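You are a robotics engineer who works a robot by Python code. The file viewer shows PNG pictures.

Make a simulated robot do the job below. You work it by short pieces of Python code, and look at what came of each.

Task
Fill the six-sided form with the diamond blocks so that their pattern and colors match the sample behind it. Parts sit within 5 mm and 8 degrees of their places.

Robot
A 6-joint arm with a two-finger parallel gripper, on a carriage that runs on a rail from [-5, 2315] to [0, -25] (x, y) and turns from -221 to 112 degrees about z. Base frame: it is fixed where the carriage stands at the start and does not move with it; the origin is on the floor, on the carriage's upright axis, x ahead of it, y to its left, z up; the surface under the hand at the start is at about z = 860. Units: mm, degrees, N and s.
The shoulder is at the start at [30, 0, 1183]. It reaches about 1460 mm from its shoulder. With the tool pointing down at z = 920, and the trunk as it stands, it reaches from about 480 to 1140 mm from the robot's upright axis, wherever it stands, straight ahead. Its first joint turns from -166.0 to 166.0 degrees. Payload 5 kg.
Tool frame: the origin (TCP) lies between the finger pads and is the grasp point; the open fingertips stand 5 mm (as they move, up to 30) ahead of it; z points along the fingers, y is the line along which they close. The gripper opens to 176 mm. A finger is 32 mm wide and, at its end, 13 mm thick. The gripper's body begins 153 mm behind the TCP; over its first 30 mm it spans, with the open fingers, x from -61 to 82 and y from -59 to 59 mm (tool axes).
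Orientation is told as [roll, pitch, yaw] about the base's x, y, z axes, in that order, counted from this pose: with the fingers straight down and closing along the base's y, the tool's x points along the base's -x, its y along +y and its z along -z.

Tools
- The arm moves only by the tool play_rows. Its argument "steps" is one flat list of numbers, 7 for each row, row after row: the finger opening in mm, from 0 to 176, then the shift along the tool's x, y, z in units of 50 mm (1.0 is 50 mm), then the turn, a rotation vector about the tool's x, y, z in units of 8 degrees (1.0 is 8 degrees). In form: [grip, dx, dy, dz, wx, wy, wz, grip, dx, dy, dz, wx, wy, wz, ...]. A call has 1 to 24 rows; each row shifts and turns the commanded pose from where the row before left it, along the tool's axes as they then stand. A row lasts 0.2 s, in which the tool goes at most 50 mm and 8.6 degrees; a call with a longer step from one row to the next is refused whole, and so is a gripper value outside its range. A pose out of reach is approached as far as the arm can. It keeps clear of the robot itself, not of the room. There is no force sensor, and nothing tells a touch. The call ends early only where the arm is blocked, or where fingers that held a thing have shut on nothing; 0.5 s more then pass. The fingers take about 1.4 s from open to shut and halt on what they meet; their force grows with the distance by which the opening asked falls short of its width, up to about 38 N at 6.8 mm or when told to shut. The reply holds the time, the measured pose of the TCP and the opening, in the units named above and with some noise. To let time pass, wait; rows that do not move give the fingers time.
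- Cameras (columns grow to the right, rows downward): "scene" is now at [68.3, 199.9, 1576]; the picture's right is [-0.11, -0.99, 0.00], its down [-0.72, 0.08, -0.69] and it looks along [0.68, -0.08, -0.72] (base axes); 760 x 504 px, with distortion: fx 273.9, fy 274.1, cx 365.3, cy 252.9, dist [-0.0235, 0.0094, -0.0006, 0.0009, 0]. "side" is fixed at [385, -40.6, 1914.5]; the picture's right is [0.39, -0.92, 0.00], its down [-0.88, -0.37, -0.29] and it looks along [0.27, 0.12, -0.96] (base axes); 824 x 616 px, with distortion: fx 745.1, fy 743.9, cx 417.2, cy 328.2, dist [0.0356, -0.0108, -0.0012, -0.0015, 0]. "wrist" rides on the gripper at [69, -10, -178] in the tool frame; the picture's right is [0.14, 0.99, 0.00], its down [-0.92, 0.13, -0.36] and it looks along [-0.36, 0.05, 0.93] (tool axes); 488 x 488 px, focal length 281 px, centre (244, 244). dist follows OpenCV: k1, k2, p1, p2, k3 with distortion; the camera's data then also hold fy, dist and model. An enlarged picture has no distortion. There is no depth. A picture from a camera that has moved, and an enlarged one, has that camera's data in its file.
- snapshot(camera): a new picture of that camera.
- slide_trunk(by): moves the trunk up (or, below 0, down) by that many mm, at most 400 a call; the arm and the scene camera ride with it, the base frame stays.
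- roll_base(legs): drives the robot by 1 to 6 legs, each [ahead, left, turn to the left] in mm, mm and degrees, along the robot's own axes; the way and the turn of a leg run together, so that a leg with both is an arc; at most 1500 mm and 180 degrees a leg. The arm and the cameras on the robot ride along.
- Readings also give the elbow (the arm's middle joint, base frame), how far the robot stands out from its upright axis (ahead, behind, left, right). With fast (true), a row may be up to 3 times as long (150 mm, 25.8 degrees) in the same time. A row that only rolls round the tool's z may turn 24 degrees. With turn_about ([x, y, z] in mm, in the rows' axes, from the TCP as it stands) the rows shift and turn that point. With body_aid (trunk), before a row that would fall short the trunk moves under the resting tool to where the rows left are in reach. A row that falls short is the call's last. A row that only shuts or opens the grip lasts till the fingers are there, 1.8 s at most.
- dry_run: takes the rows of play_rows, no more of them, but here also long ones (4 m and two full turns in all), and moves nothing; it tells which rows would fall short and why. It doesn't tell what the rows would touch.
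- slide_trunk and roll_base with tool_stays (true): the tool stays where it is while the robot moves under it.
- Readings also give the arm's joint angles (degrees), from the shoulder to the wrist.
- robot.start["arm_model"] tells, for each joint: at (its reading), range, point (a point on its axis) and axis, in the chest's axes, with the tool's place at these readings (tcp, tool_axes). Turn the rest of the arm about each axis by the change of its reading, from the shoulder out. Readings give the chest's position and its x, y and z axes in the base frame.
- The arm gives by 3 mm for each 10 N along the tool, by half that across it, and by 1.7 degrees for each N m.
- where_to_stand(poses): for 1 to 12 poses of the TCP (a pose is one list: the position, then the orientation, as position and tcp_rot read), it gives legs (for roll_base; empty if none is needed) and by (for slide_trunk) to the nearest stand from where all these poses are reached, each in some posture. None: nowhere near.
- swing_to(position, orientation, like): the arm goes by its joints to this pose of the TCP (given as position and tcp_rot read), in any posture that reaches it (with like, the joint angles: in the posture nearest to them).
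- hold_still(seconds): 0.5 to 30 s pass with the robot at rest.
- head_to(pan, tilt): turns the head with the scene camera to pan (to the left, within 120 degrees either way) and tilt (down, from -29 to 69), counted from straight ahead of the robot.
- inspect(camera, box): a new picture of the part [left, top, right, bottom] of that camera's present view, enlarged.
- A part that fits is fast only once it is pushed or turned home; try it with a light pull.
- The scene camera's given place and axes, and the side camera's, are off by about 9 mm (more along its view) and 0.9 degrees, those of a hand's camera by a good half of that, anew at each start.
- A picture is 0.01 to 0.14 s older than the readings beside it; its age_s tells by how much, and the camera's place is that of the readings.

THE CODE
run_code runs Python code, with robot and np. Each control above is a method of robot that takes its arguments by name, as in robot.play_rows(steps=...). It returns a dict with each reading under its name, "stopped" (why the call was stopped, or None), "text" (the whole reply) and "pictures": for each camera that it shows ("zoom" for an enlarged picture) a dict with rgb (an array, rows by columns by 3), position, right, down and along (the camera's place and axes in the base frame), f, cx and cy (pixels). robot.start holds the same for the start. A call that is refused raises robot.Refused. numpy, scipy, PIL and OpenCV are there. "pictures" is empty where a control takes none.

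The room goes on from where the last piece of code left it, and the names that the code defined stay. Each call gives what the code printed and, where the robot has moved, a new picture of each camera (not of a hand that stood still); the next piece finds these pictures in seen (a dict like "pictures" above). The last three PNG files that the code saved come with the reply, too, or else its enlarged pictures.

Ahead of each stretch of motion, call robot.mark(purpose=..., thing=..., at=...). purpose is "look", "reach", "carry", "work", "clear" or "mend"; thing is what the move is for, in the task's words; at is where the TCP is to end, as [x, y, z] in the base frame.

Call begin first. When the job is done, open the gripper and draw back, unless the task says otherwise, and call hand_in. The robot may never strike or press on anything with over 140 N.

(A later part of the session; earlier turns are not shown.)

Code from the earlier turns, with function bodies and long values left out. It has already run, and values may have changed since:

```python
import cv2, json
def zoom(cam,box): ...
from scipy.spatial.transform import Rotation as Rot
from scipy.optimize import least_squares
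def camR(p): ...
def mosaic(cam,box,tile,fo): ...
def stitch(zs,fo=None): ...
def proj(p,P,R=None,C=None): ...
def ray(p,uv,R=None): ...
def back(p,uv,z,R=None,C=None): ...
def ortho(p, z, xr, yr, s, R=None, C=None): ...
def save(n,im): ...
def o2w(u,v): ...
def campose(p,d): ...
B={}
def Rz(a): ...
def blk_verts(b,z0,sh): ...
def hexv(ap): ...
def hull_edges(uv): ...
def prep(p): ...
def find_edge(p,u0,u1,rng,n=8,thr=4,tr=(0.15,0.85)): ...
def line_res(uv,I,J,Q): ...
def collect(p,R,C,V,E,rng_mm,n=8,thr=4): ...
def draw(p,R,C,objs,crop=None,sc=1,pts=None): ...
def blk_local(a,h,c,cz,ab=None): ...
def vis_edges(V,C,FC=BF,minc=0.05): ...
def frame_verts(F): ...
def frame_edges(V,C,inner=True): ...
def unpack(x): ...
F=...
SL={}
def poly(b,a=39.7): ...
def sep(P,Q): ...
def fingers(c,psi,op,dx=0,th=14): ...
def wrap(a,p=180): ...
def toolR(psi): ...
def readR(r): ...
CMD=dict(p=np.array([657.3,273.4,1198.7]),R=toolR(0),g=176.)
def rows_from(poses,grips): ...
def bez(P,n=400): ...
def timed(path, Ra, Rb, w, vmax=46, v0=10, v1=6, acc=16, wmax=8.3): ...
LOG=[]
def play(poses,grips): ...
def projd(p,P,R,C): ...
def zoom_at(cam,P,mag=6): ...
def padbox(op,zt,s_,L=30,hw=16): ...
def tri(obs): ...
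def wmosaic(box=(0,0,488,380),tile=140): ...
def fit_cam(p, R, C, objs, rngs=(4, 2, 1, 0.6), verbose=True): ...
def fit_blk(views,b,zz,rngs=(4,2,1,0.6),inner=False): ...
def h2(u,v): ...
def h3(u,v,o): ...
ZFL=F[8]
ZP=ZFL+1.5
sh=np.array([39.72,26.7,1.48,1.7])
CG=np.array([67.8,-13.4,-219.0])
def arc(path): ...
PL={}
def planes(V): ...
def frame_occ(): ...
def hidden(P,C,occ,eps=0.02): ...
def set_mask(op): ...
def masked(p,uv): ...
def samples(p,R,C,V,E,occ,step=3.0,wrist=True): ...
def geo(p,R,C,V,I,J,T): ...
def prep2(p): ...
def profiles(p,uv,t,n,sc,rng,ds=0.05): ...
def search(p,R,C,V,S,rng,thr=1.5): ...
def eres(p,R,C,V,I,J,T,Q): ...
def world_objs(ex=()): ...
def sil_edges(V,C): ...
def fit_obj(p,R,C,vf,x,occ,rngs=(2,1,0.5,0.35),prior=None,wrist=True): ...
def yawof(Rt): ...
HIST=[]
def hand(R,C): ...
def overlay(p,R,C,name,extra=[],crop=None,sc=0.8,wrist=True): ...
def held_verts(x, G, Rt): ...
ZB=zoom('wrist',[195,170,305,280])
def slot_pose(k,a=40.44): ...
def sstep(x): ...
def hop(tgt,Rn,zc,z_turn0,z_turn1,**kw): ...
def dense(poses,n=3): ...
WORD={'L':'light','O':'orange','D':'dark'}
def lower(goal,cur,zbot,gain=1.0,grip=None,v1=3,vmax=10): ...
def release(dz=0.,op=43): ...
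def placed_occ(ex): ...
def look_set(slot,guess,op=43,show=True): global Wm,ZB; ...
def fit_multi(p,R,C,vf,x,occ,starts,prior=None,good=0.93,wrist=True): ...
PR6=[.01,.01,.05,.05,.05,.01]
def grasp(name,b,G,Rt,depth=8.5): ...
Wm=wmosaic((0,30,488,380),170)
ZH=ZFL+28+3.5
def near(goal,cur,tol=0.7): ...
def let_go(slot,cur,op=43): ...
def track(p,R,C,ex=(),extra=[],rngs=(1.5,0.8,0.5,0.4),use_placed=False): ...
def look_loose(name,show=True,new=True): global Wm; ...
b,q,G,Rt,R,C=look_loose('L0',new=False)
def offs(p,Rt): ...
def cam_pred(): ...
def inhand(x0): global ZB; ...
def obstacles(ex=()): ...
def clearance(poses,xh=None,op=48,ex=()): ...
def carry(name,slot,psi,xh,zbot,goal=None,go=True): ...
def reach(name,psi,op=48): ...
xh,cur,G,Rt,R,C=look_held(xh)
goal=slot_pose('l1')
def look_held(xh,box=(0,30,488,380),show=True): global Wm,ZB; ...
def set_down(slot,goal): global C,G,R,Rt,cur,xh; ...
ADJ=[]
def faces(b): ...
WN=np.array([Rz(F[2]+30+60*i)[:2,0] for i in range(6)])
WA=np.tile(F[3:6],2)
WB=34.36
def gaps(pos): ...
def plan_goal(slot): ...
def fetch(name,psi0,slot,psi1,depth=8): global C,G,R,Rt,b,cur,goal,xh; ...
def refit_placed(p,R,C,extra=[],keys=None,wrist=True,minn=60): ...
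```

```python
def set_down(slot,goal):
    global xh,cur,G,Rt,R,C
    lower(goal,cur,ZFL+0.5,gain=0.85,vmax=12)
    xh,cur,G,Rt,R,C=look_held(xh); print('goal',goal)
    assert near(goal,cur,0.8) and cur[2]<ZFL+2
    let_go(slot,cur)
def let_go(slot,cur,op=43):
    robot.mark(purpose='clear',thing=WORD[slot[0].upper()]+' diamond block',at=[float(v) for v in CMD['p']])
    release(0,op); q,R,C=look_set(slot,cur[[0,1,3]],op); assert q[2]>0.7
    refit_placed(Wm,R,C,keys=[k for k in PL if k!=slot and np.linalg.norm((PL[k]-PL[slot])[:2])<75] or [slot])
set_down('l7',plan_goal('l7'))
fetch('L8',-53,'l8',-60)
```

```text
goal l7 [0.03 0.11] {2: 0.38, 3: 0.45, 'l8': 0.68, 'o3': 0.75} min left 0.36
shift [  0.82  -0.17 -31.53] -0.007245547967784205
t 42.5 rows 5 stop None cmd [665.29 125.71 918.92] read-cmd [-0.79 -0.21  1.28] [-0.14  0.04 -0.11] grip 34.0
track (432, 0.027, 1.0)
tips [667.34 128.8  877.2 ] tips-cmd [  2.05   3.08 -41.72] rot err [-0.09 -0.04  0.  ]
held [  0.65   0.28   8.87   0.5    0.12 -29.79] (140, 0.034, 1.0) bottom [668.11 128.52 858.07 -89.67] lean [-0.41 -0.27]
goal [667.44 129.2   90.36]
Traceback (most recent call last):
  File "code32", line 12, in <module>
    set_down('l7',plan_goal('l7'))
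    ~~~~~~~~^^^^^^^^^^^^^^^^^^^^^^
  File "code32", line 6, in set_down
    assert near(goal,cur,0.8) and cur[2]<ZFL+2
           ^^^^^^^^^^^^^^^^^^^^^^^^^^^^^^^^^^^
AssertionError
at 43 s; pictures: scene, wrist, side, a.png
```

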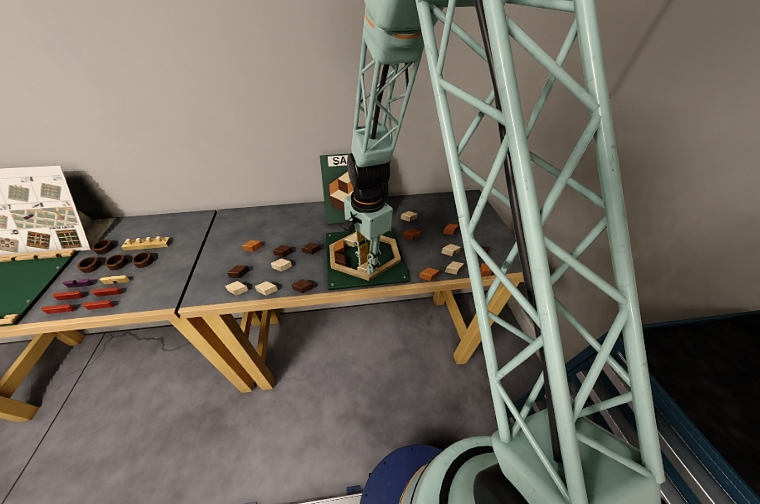

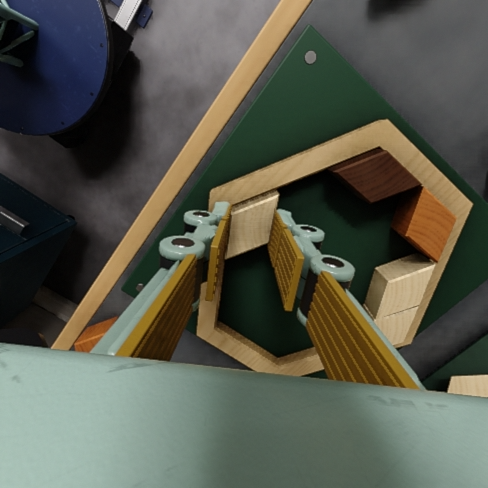

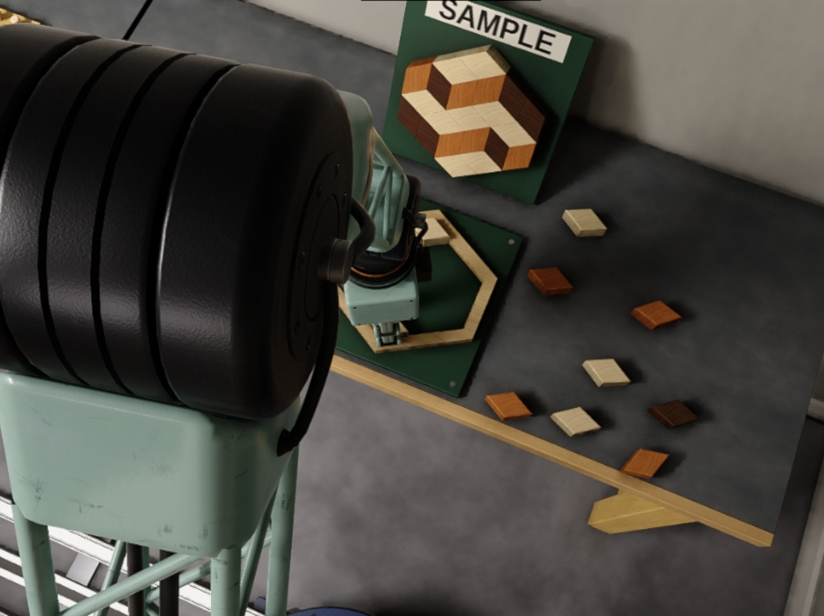

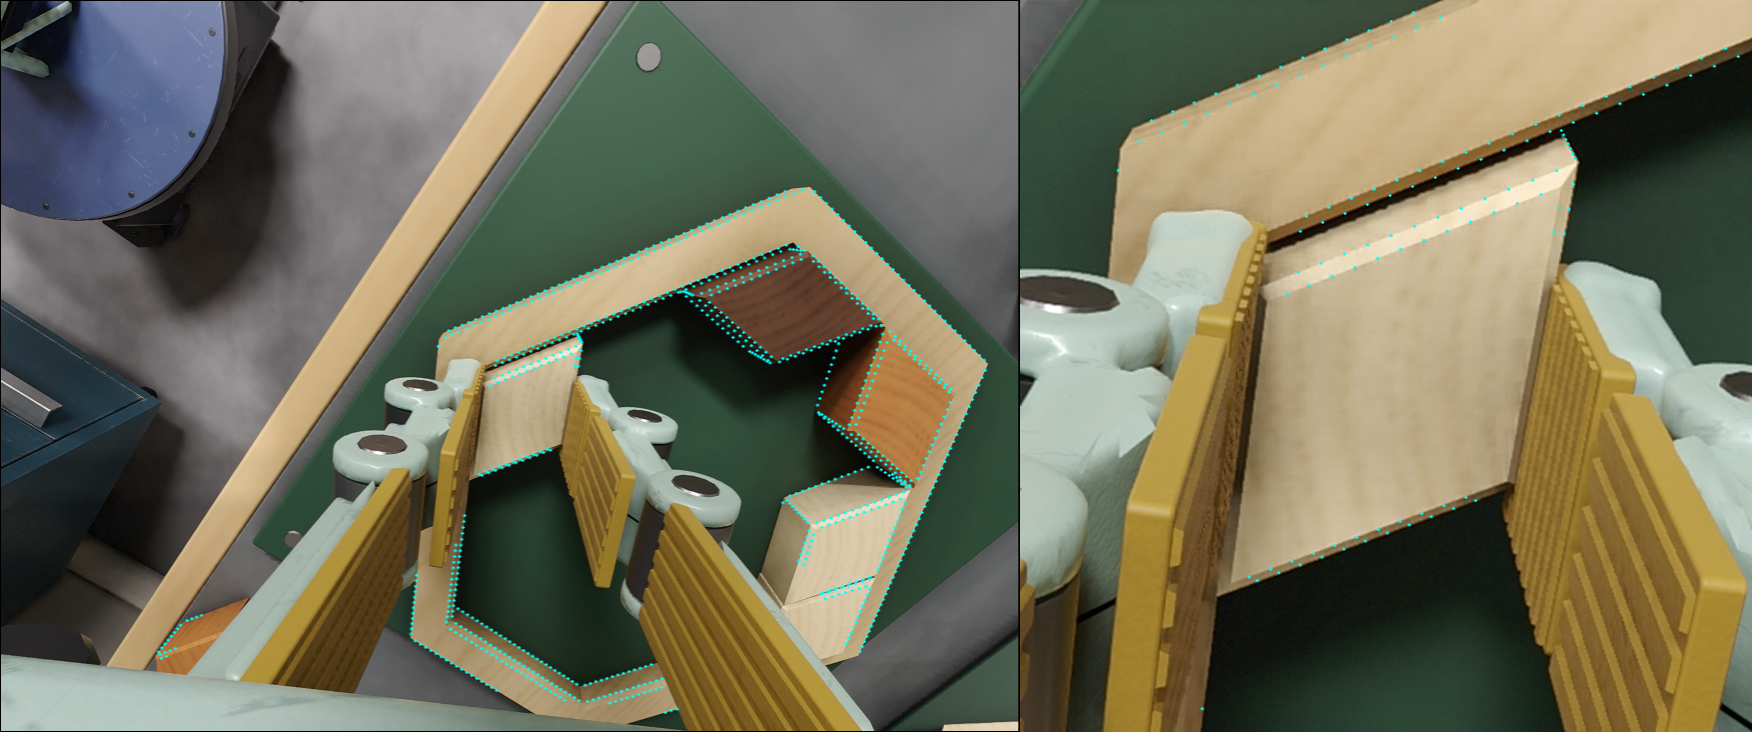

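```python
def nudge(d):
    global xh,cur,G,Rt,R,C
    play([(CMD['p']+np.array(d,float),CMD['R'])],CMD['g'])
    xh,cur,G,Rt,R,C=look_held(xh)
nudge([-1.2,0.8,0.2])
assert near(goal,cur,0.8)
let_go('l7',cur)
fetch('L8',-53,'l8',-60)
```

```text
t 42.8 rows 1 stop None cmd [664.09 126.51 919.12] read-cmd [ 0.41 -0.91  1.18] [-0.19  0.12 -0.11] grip 34.0
track (420, 0.026, 1.0)
tips [667.35 128.83 877.23] tips-cmd [  3.26   2.32 -41.89] rot err [-0.08 -0.03 -0.01]
held [  0.66   0.3    8.83   0.5    0.09 -29.79] (140, 0.034, 1.0) bottom [668.13 128.54 858.07 -89.69] lean [-0.42 -0.25]
Traceback (most recent call last):
  File "code33", line 7, in <module>
    assert near(goal,cur,0.8)
           ~~~~^^^^^^^^^^^^^^
AssertionError
at 43 s; pictures: scene, wrist, side, a.png
```

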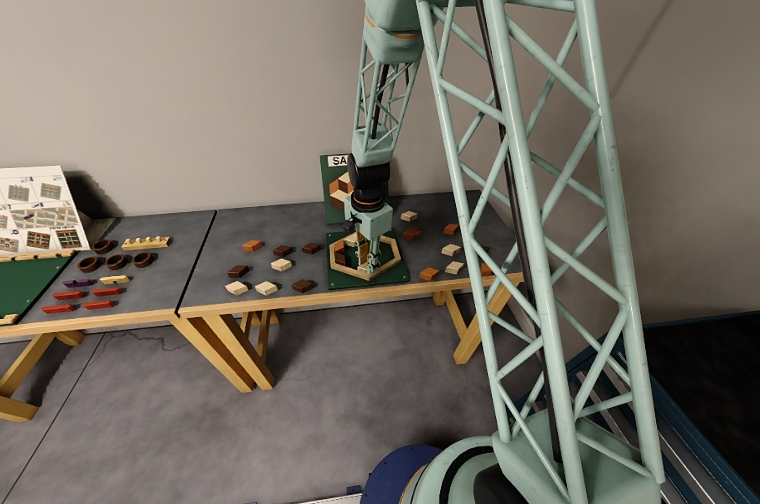

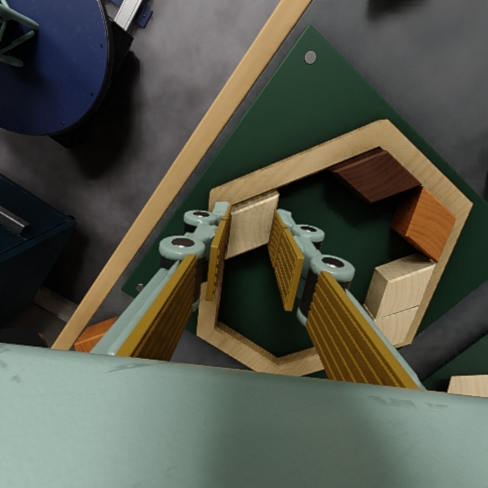

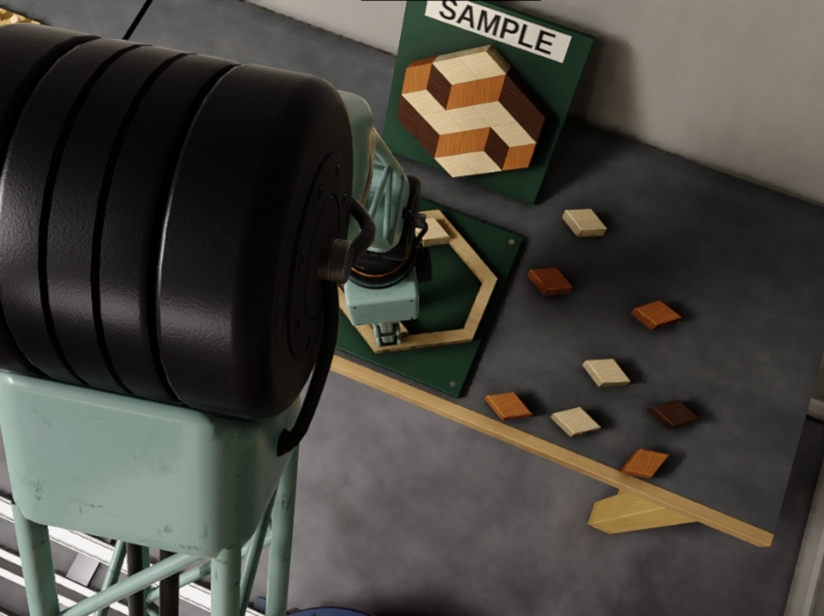

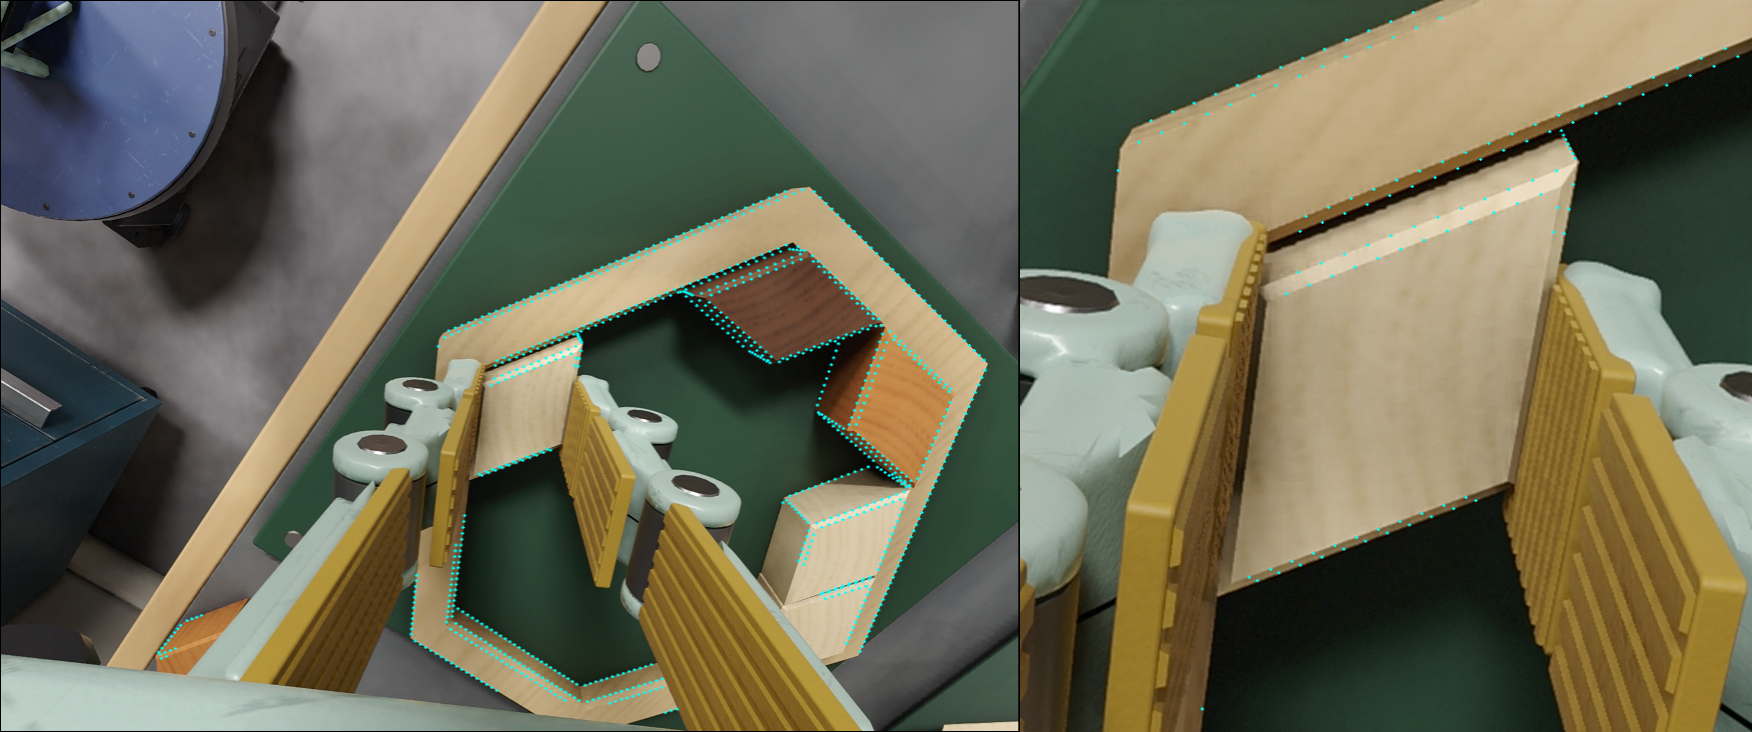

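```python
HIST.pop()
robot.mark(purpose='clear',thing='light diamond block',at=[float(v) for v in CMD['p']])
play([(CMD['p'],CMD['R'])]*2,[30,43])
q,R,C=look_set('l7',np.r_[(cur[:2]+goal[:2])/2,cur[3]]); assert q[2]>0.7
fetch('L8',-53,'l8',-60)
```

```text
t 43.5 rows 2 stop None cmd [664.09 126.51 919.12] read-cmd [ 0.11 -1.31  1.08] [-0.14  0.04 -0.11] grip 43.4
track (452, 0.027, 0.99)
tips [666.33 129.03 877.2 ] tips-cmd [  2.24   2.52 -41.93] rot err [-0.   -0.05  0.02]
free fit [ -0.7   -0.19   0.23   0.25   0.04 -89.7 ] (222, 0.033, 1.0)
l7 err [-0.28 -0.45 -0.14] (222, 0.045, 1.0)
psi -53.0 clear [-1  2  8 14 20 26 28 31 34 35 36 48 49 49 49 49 48 47 46 44 43 40 37 34 29 24 19 15 12  8] at grasp [35.32]
t 46.0 rows 10 stop None cmd [ 641.71 -174.2   923.52] read-cmd [-0.21  0.    3.18] [ 0.44  0.08 -0.36] grip 48.6
track (244, 0.057, 0.94)
tips [ 644.33 -173.51  882.99] tips-cmd [  2.62   0.69 -40.53] rot err [ 0.29  0.2  -0.11]
L8 [ 644.59 -173.28   97.  ] [0.01 0.06 0.03] (258, 0.067, 0.96)
t 47.6 rows 3 stop None cmd [ 641.89 -174.04  906.47] read-cmd [-0.19 -1.76  0.83] [0.24 0.18 0.1 ] grip 34.1
in hand [ -1.13   0.26  10.09   0.19  -0.16 -29.75] (164, 0.02, 0.99)
goal l8 [0.02 0.05] {'l7': 0.67, 3: 0.41, 'o4': 0.71, 'd5': 0.67} min left 0.36
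clear [22 22 22 20 19 17 19 25 30 32 34 36 37 38 39 39 41 29 27 26 25 23 22 20 17 14 11  8  6  4]
t 50.1 rows 10 stop None cmd [685.81  89.98 949.16] read-cmd [ 0.09  0.02 -2.26] [ 0.01 -0.22 -0.21] grip 34.1
track (429, 0.025, 0.99)
tips [688.45  93.13 905.71] tips-cmd [  2.64   3.15 -43.45] rot err [-0.03 -0.18  0.01]
held [ -1.17   0.23  10.31   0.24  -0.01 -29.73] (164, 0.021, 1.0) bottom [688.22  94.3  888.02 -89.71] lean [-0.39 -0.08]
goal [687.88  94.25  90.36]
at 50 s; pictures: scene, wrist, side, b.png, a.png
```

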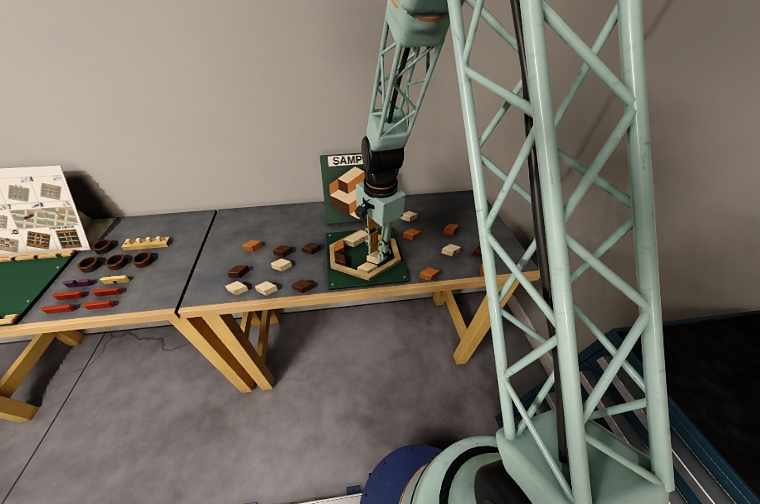

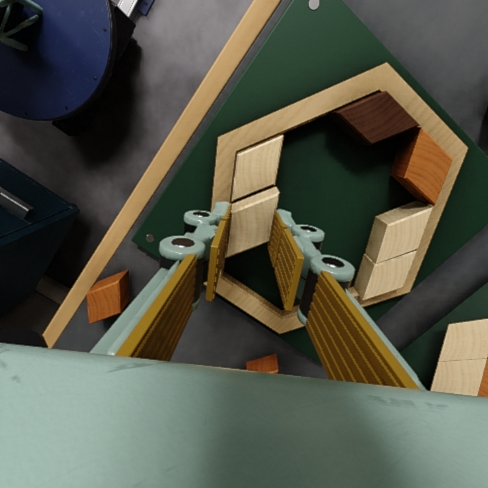

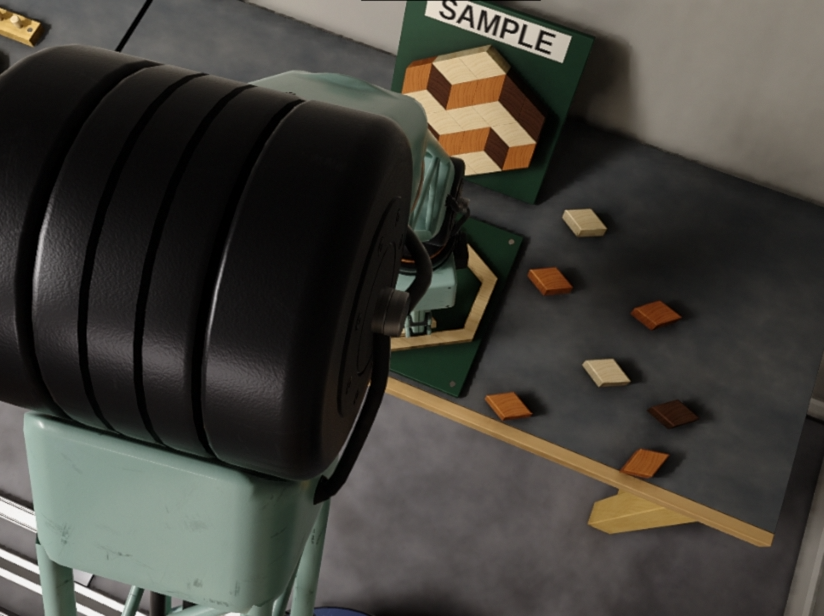

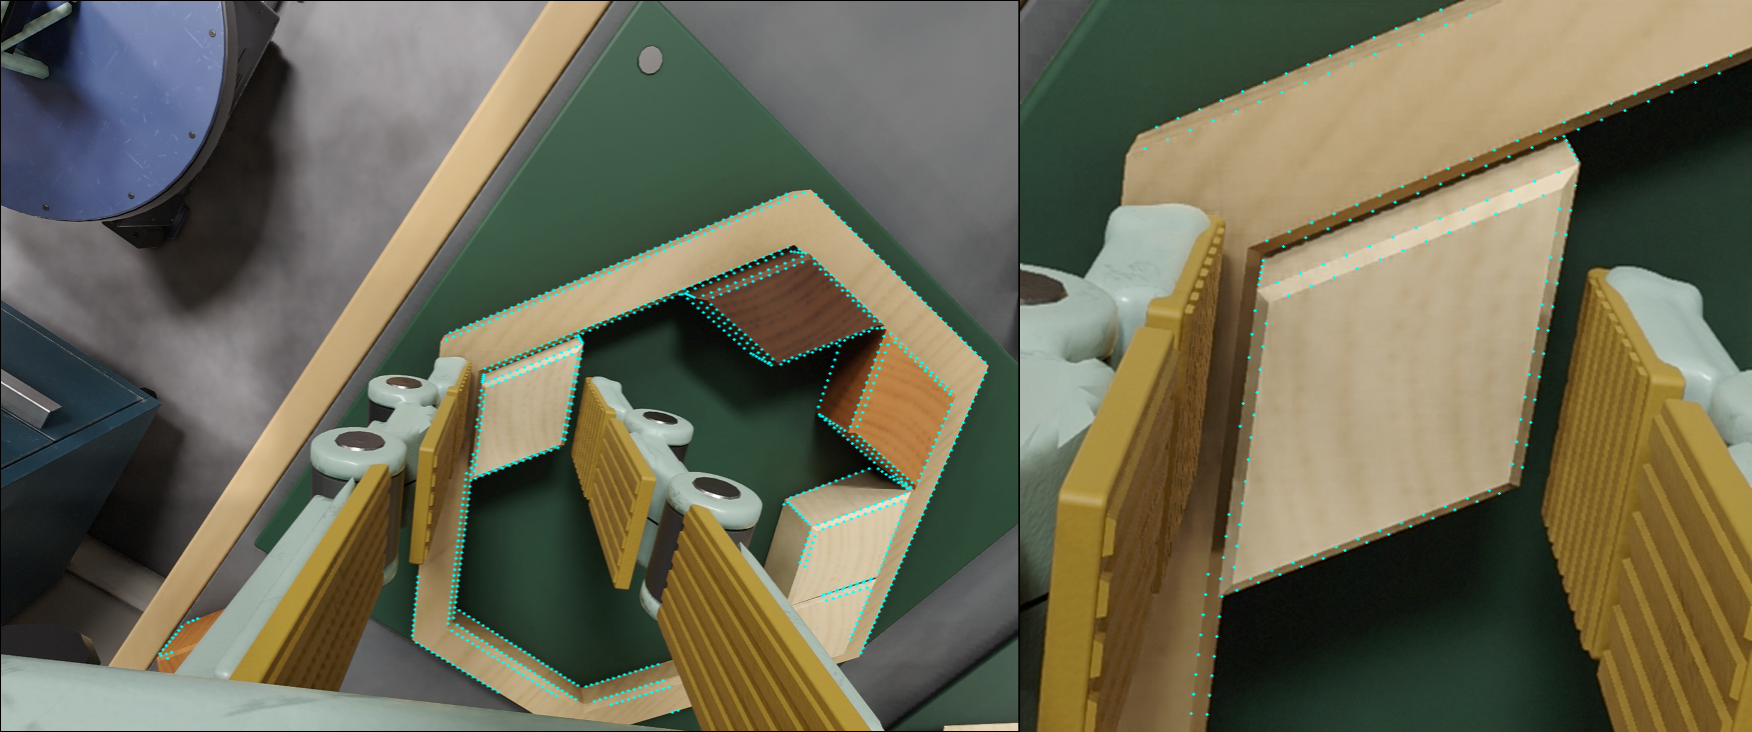

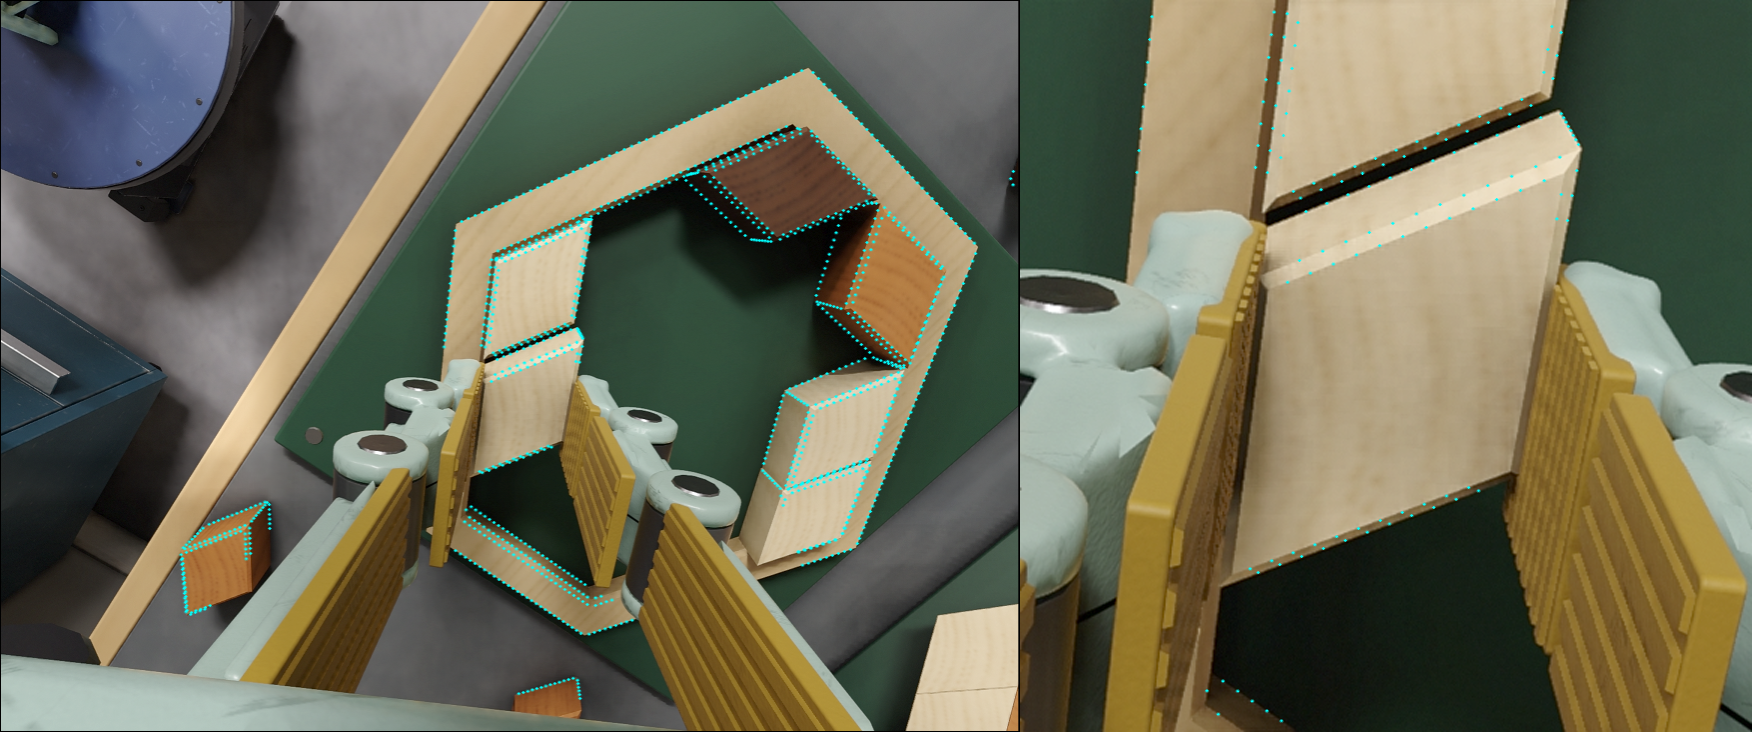

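```python
def timed(path,Ra,Rb,w,vmax=46,v0=10,v1=6,acc=16,wmax=8.3):
    rv=Rot.from_matrix(Rb@Ra.T).as_rotvec(); ang=np.degrees(np.linalg.norm(rv))
    ds=np.linalg.norm(np.diff(path,axis=0),axis=1)+1e-9; dw=np.abs(np.diff(w))*ang+1e-12
    v=np.minimum(vmax,wmax*ds/dw); v[0]=min(v[0],v0); v=np.minimum(v,v1*0.4+1.2*np.cumsum(ds[::-1])[::-1])
    for i in range(1,len(v)): v[i]=min(v[i],np.sqrt(v[i-1]**2+2*acc*ds[i]))
    for i in range(len(v)-2,-1,-1): v[i]=min(v[i],np.sqrt(v[i+1]**2+2*acc*0.75*ds[i]))
    T=np.r_[0,np.cumsum(ds/v)]; n=int(np.ceil(T[-1])); tt=np.linspace(0,T[-1],n+1)[1:]
    return [(np.array([np.interp(t,T,path[:,k]) for k in range(3)]),Rot.from_rotvec(rv*np.interp(t,T,w)).as_matrix()@Ra) for t in tt]
def steady(cur,G):
    e=offs(CMD['p'],CMD['R'])-(G-CMD['p']); c=cur.copy(); c[:3]+=e*[0.3,0.3,0.7]; return c
def wall_bias(slot,d=0.3):
    return np.r_[sum((n*d for k,j,n in ADJ if k==slot and isinstance(j,int)),np.zeros(2)),0]
def set_down(slot,goal):
    global xh,cur,G,Rt,R,C
    lower(goal+wall_bias(slot),steady(cur,G),ZFL+0.5,gain=0.95,vmax=12,v1=5)
    xh,cur,G,Rt,R,C=look_held(xh); print('goal',goal)
    assert near(goal,cur,0.9) and cur[2]<ZFL+2
    let_go(slot,cur)
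refit_placed(Wm,R,C,[held_verts(xh,G,Rt)])
set_down('l8',plan_goal('l8'))
fetch('O4',-59,'o5',0)
```

```text
d3 err [-0.1   0.45 -0.04] moved [ 0.04  0.05 -0.01] (253, 0.031, 0.99) 
o0 err [0.46 0.11 0.17] moved [0.02 0.04 0.04] (256, 0.032, 0.86) 
l1 err [0.25 0.02 1.8 ] moved [-0.02  0.01  0.  ] (274, 0.048, 0.84) 
l0 err [0.64 0.05 0.14] moved [0.07 0.05 0.1 ] (112, 0.024, 0.99) 
l7 err [-0.28 -0.47 -0.13] moved [-0.   -0.02  0.01] (194, 0.052, 1.0) 
goal l8 [0.02 0.04] {'l7': 0.67, 3: 0.41, 'o4': 0.71, 'd5': 0.67} min left 0.37
shift [ -0.51  -0.19 -30.5 ] 0.07061342877659627
t 51.3 rows 5 stop None cmd [685.3   89.79 918.66] read-cmd [ 0.6  -0.09 -0.46] [ 0.01 -0.22 -0.28] grip 34.1
track (425, 0.024, 1.0)
tips [687.85  92.82 876.31] tips-cmd [  2.56   3.03 -42.35] rot err [ 0.03 -0.25 -0.17]
held [ -0.97   0.31   9.51   0.35  -0.87 -29.81] (123, 0.047, 1.0) bottom [688.08  93.54 857.82 -89.9 ] lean [-0.98  0.56]
goal [687.88  94.25  90.36]
t 52.1 rows 1 stop None cmd [685.3   89.79 918.66] read-cmd [ 0.5   0.01 -0.46] [-0.12 -0.19  0.32] grip 43.3
track (452, 0.026, 0.98)
tips [687.77  92.91 876.25] tips-cmd [  2.47   3.12 -42.41] rot err [-0.02 -0.33  0.35]
free fit [ -0.53   0.37   0.03   0.12  -0.2  -89.5 ] (201, 0.039, 1.0)
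l8 err [-0.29 -0.29  0.12] (201, 0.043, 1.0)
l7 err [ 0.17 -0.1   0.42] moved [0.45 0.37 0.55] (200, 0.056, 0.93) 
psi -59.3 clear [-1  2  8 15 22 29 31 34 37 36 36 36 46 43 41 36 32 27 22 18 13 11 10  8] at grasp [99]
t 54.2 rows 8 stop None cmd [625.74 -79.45 923.63] read-cmd [ 0.36 -1.15 -0.33] [ 0.09  0.05 -0.15] grip 47.9
track (373, 0.04, 0.98)
tips [628.89 -78.21 881.39] tips-cmd [  3.14   1.25 -42.24] rot err [ 0.18 -0.08 -0.15]
O4 [628.25 -77.91  90.8 ] [0.01 0.02 0.05] (258, 0.044, 0.9)
t 55.8 rows 4 stop None cmd [625.29 -79.24 908.17] read-cmd [1.31 0.24 0.03] [ 0.    0.   -0.15] grip 34.6
in hand [ -0.13   0.31   8.67  -0.17   0.16 -30.19] (167, 0.021, 1.0)
goal o5 [0.05 0.13] {'l6': 0.78, 3: 0.48, 4: 0.43, 'd5': 0.73} min left 0.37
clear [99 99 99 99 99 99 99 99 99 50 53 47 40 38 40 40 41 41 39 33 27 25 24 23 19 16 13 11  8  6  5  4  4]
t 58.4 rows 11 stop None cmd [716.04  39.34 950.86] read-cmd [ 0.76 -0.34 -0.56] [ 0.1  -0.1  -0.05] grip 34.0
track (537, 0.023, 0.96)
tips [719.77  41.75 909.04] tips-cmd [  3.73   2.4  -41.82] rot err [ 0.14 -0.15  0.09]
held [ -0.16   0.29   8.72  -0.12   0.26 -30.17] (168, 0.031, 0.94) bottom [719.52  42.02 889.76 -29.63] lean [ 0.11 -0.02]
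goal [718.57  41.99 -29.64]
at 58 s; pictures: scene, wrist, side, b.png, a.png
```

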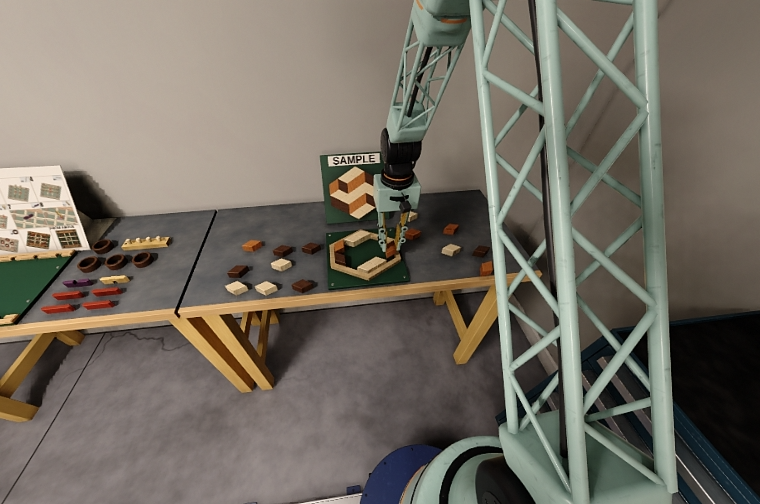

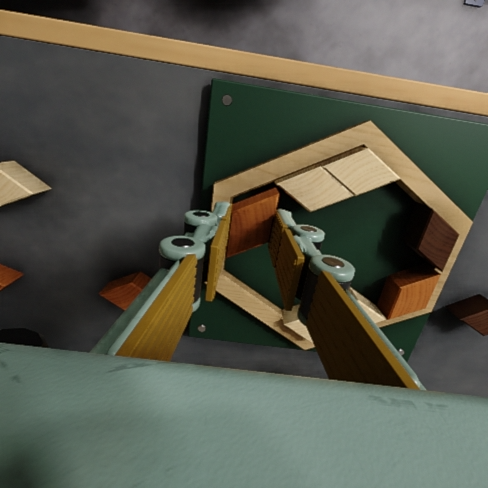

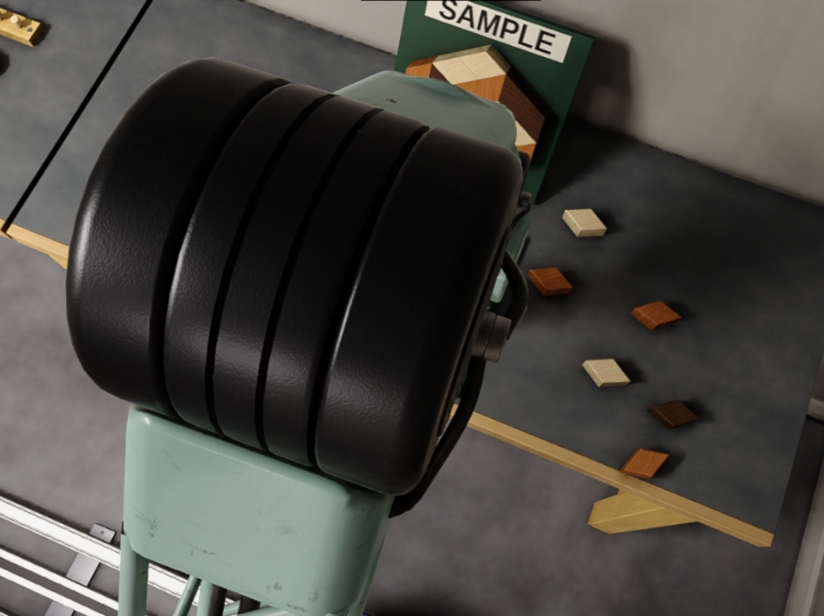

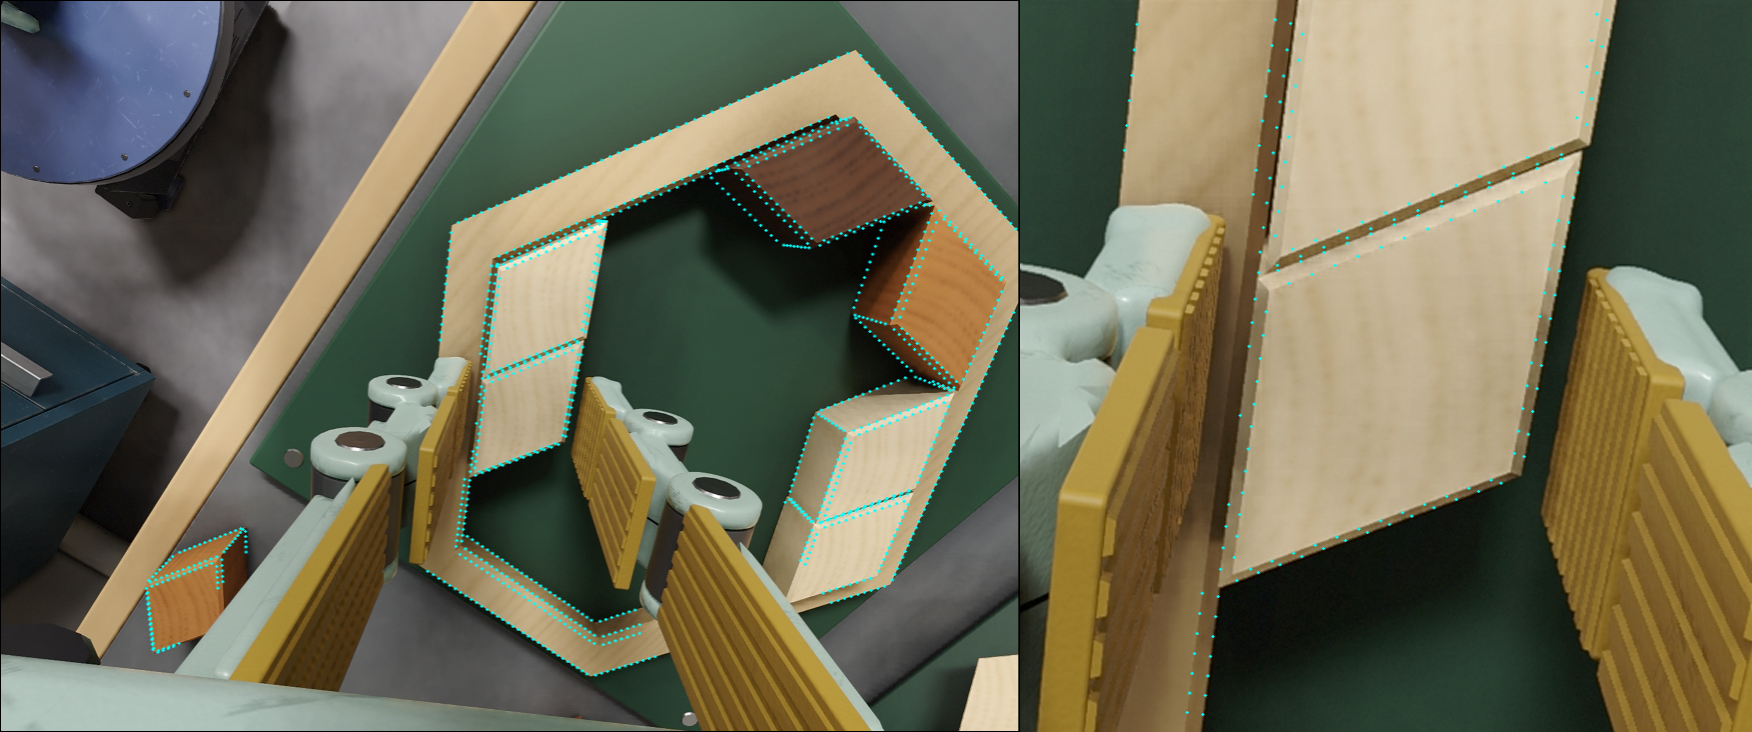

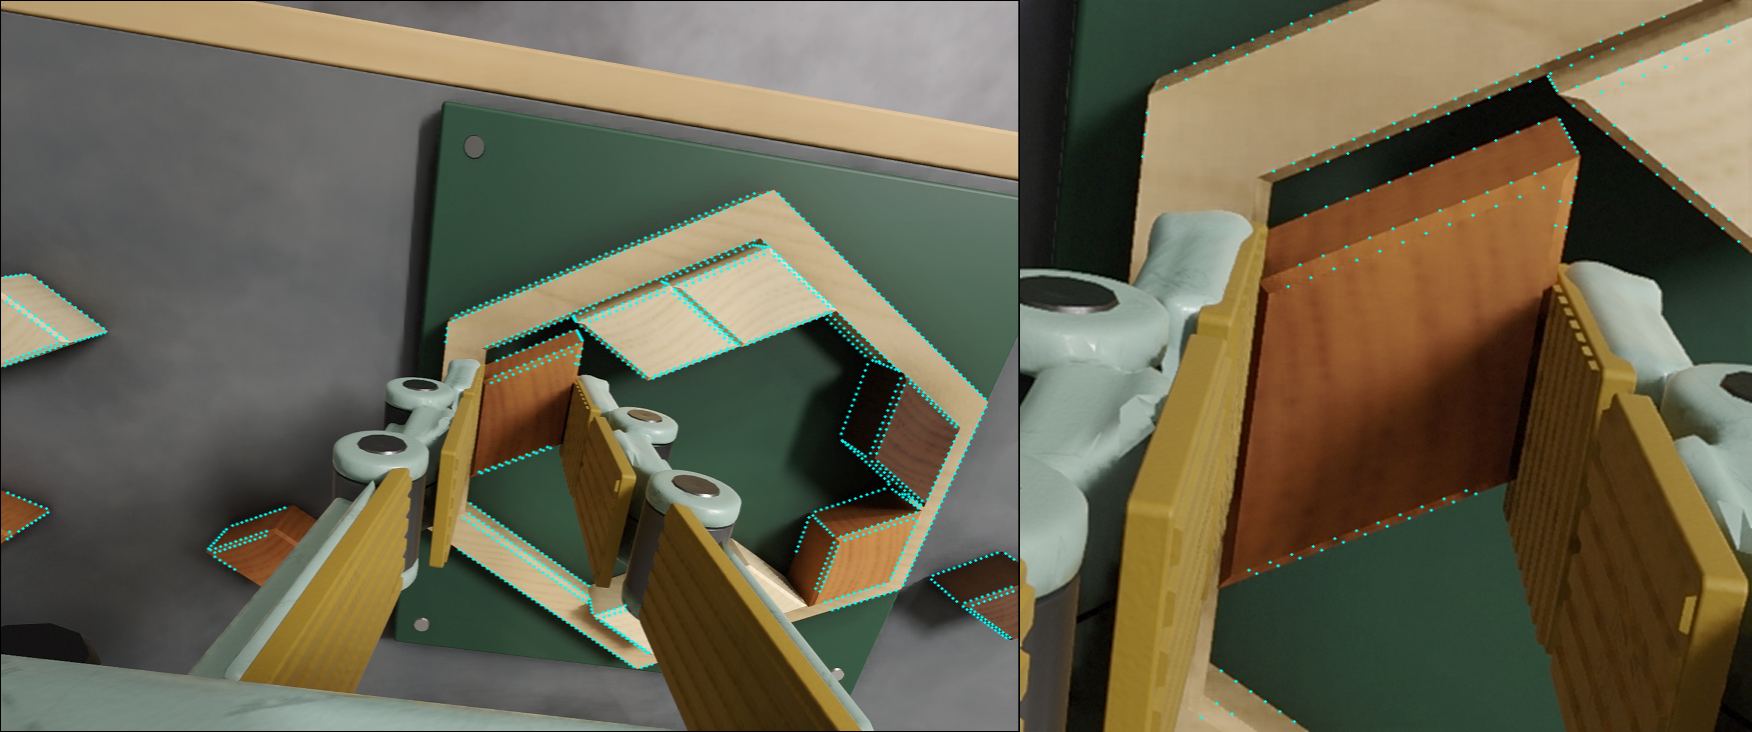

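```python
set_down('o5',plan_goal('o5'))
fetch('D5',69,'d2',0)
```

```text
goal o5 [0.05 0.13] {'l6': 0.78, 3: 0.48, 4: 0.43, 'd5': 0.73} min left 0.37
shift [ -0.91  -0.44 -31.08] -0.007615300786625312
t 59.7 rows 5 stop None cmd [715.13  38.91 919.78] read-cmd [-0.73 -0.71  0.32] [ 0.2  -0.1  -0.24] grip 34.0
track (452, 0.019, 0.98)
tips [718.38  41.08 878.67] tips-cmd [  3.25   2.17 -41.1 ] rot err [ 0.25 -0.09  0.05]
held [ -0.04   0.34   8.35   0.43  -0.12 -30.07] (137, 0.043, 0.91) bottom [718.42  41.71 859.02 -29.58] lean [-0.2  -0.68]
goal [718.57  41.99 -29.64]
t 60.3 rows 1 stop None cmd [715.13  38.91 919.78] read-cmd [-0.83 -0.81 -0.08] [ 0.1  -0.1  -0.24] grip 43.2
track (490, 0.02, 0.97)
tips [718.26  41.01 878.25] tips-cmd [  3.14   2.1  -41.53] rot err [ 0.2  -0.13  0.04]
free fit [ -0.09  -0.1    0.21   0.25   0.08 -29.49] (222, 0.024, 0.92)
o5 err [-0.14 -0.22  0.08] (222, 0.037, 0.92)
l8 err [-0.25 -0.29  0.18] moved [0.04 0.   0.07] (193, 0.044, 0.85) 
psi 69.0 clear [-1  3  8 14 19 25 27 30 33 34 39 48 49 49 50 50 50 49 49 48 48 46 45 43 41 39 36 32 29 25 21 17 13 11 10  8] at grasp [19.54]
t 63.2 rows 12 stop None cmd [ 704.27 -296.61  923.02] read-cmd [-0.47 -0.19 -0.32] [-0.09  0.04 -0.02] grip 48.4
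track (207, 0.044, 0.95)
tips [ 708.85 -298.27  880.2 ] tips-cmd [  4.58  -1.65 -42.82] rot err [-0.01  0.04  0.1 ]
D5 [ 709.08 -296.93   98.97] [ 0.03 -0.02 -0.04] (258, 0.032, 0.93)
t 65.2 rows 4 stop None cmd [ 704.43 -295.68  908.75] read-cmd [-0.23 -0.72 -0.75] [-0.19  0.07 -0.08] grip 34.1
in hand [ 0.4   0.29  7.69  0.23  0.1  30.04] (196, 0.023, 0.98)
goal d2 [0.06 0.07] {'d1': 0.67, 'l6': 0.69, 4: 0.37, 5: 0.39} min left 0.37
clear [25 25 25 27 30 26 17 22 26 29 31 33 34 36 37 38 38 39 39 39 40 39 39 39 39 28 24 22 21 19 17 15 12 10  8  6  5  4  4]
t 68.1 rows 13 stop None cmd [775.42  39.56 951.88] read-cmd [-0.62  0.34  0.62] [ 0.2   0.3  -0.12] grip 34.1
track (396, 0.033, 0.94)
tips [778.97  42.02 910.51] tips-cmd [  3.55   2.46 -41.38] rot err [0.3  0.21 0.09]
held [ 0.41  0.29  7.9  -0.11  0.41 29.98] (196, 0.015, 0.91) bottom [779.11  42.37 890.4   30.29] lean [ 0.62 -0.18]
goal [779.24  42.32  30.36]
at 68 s; pictures: scene, wrist, side, b.png, a.png
```

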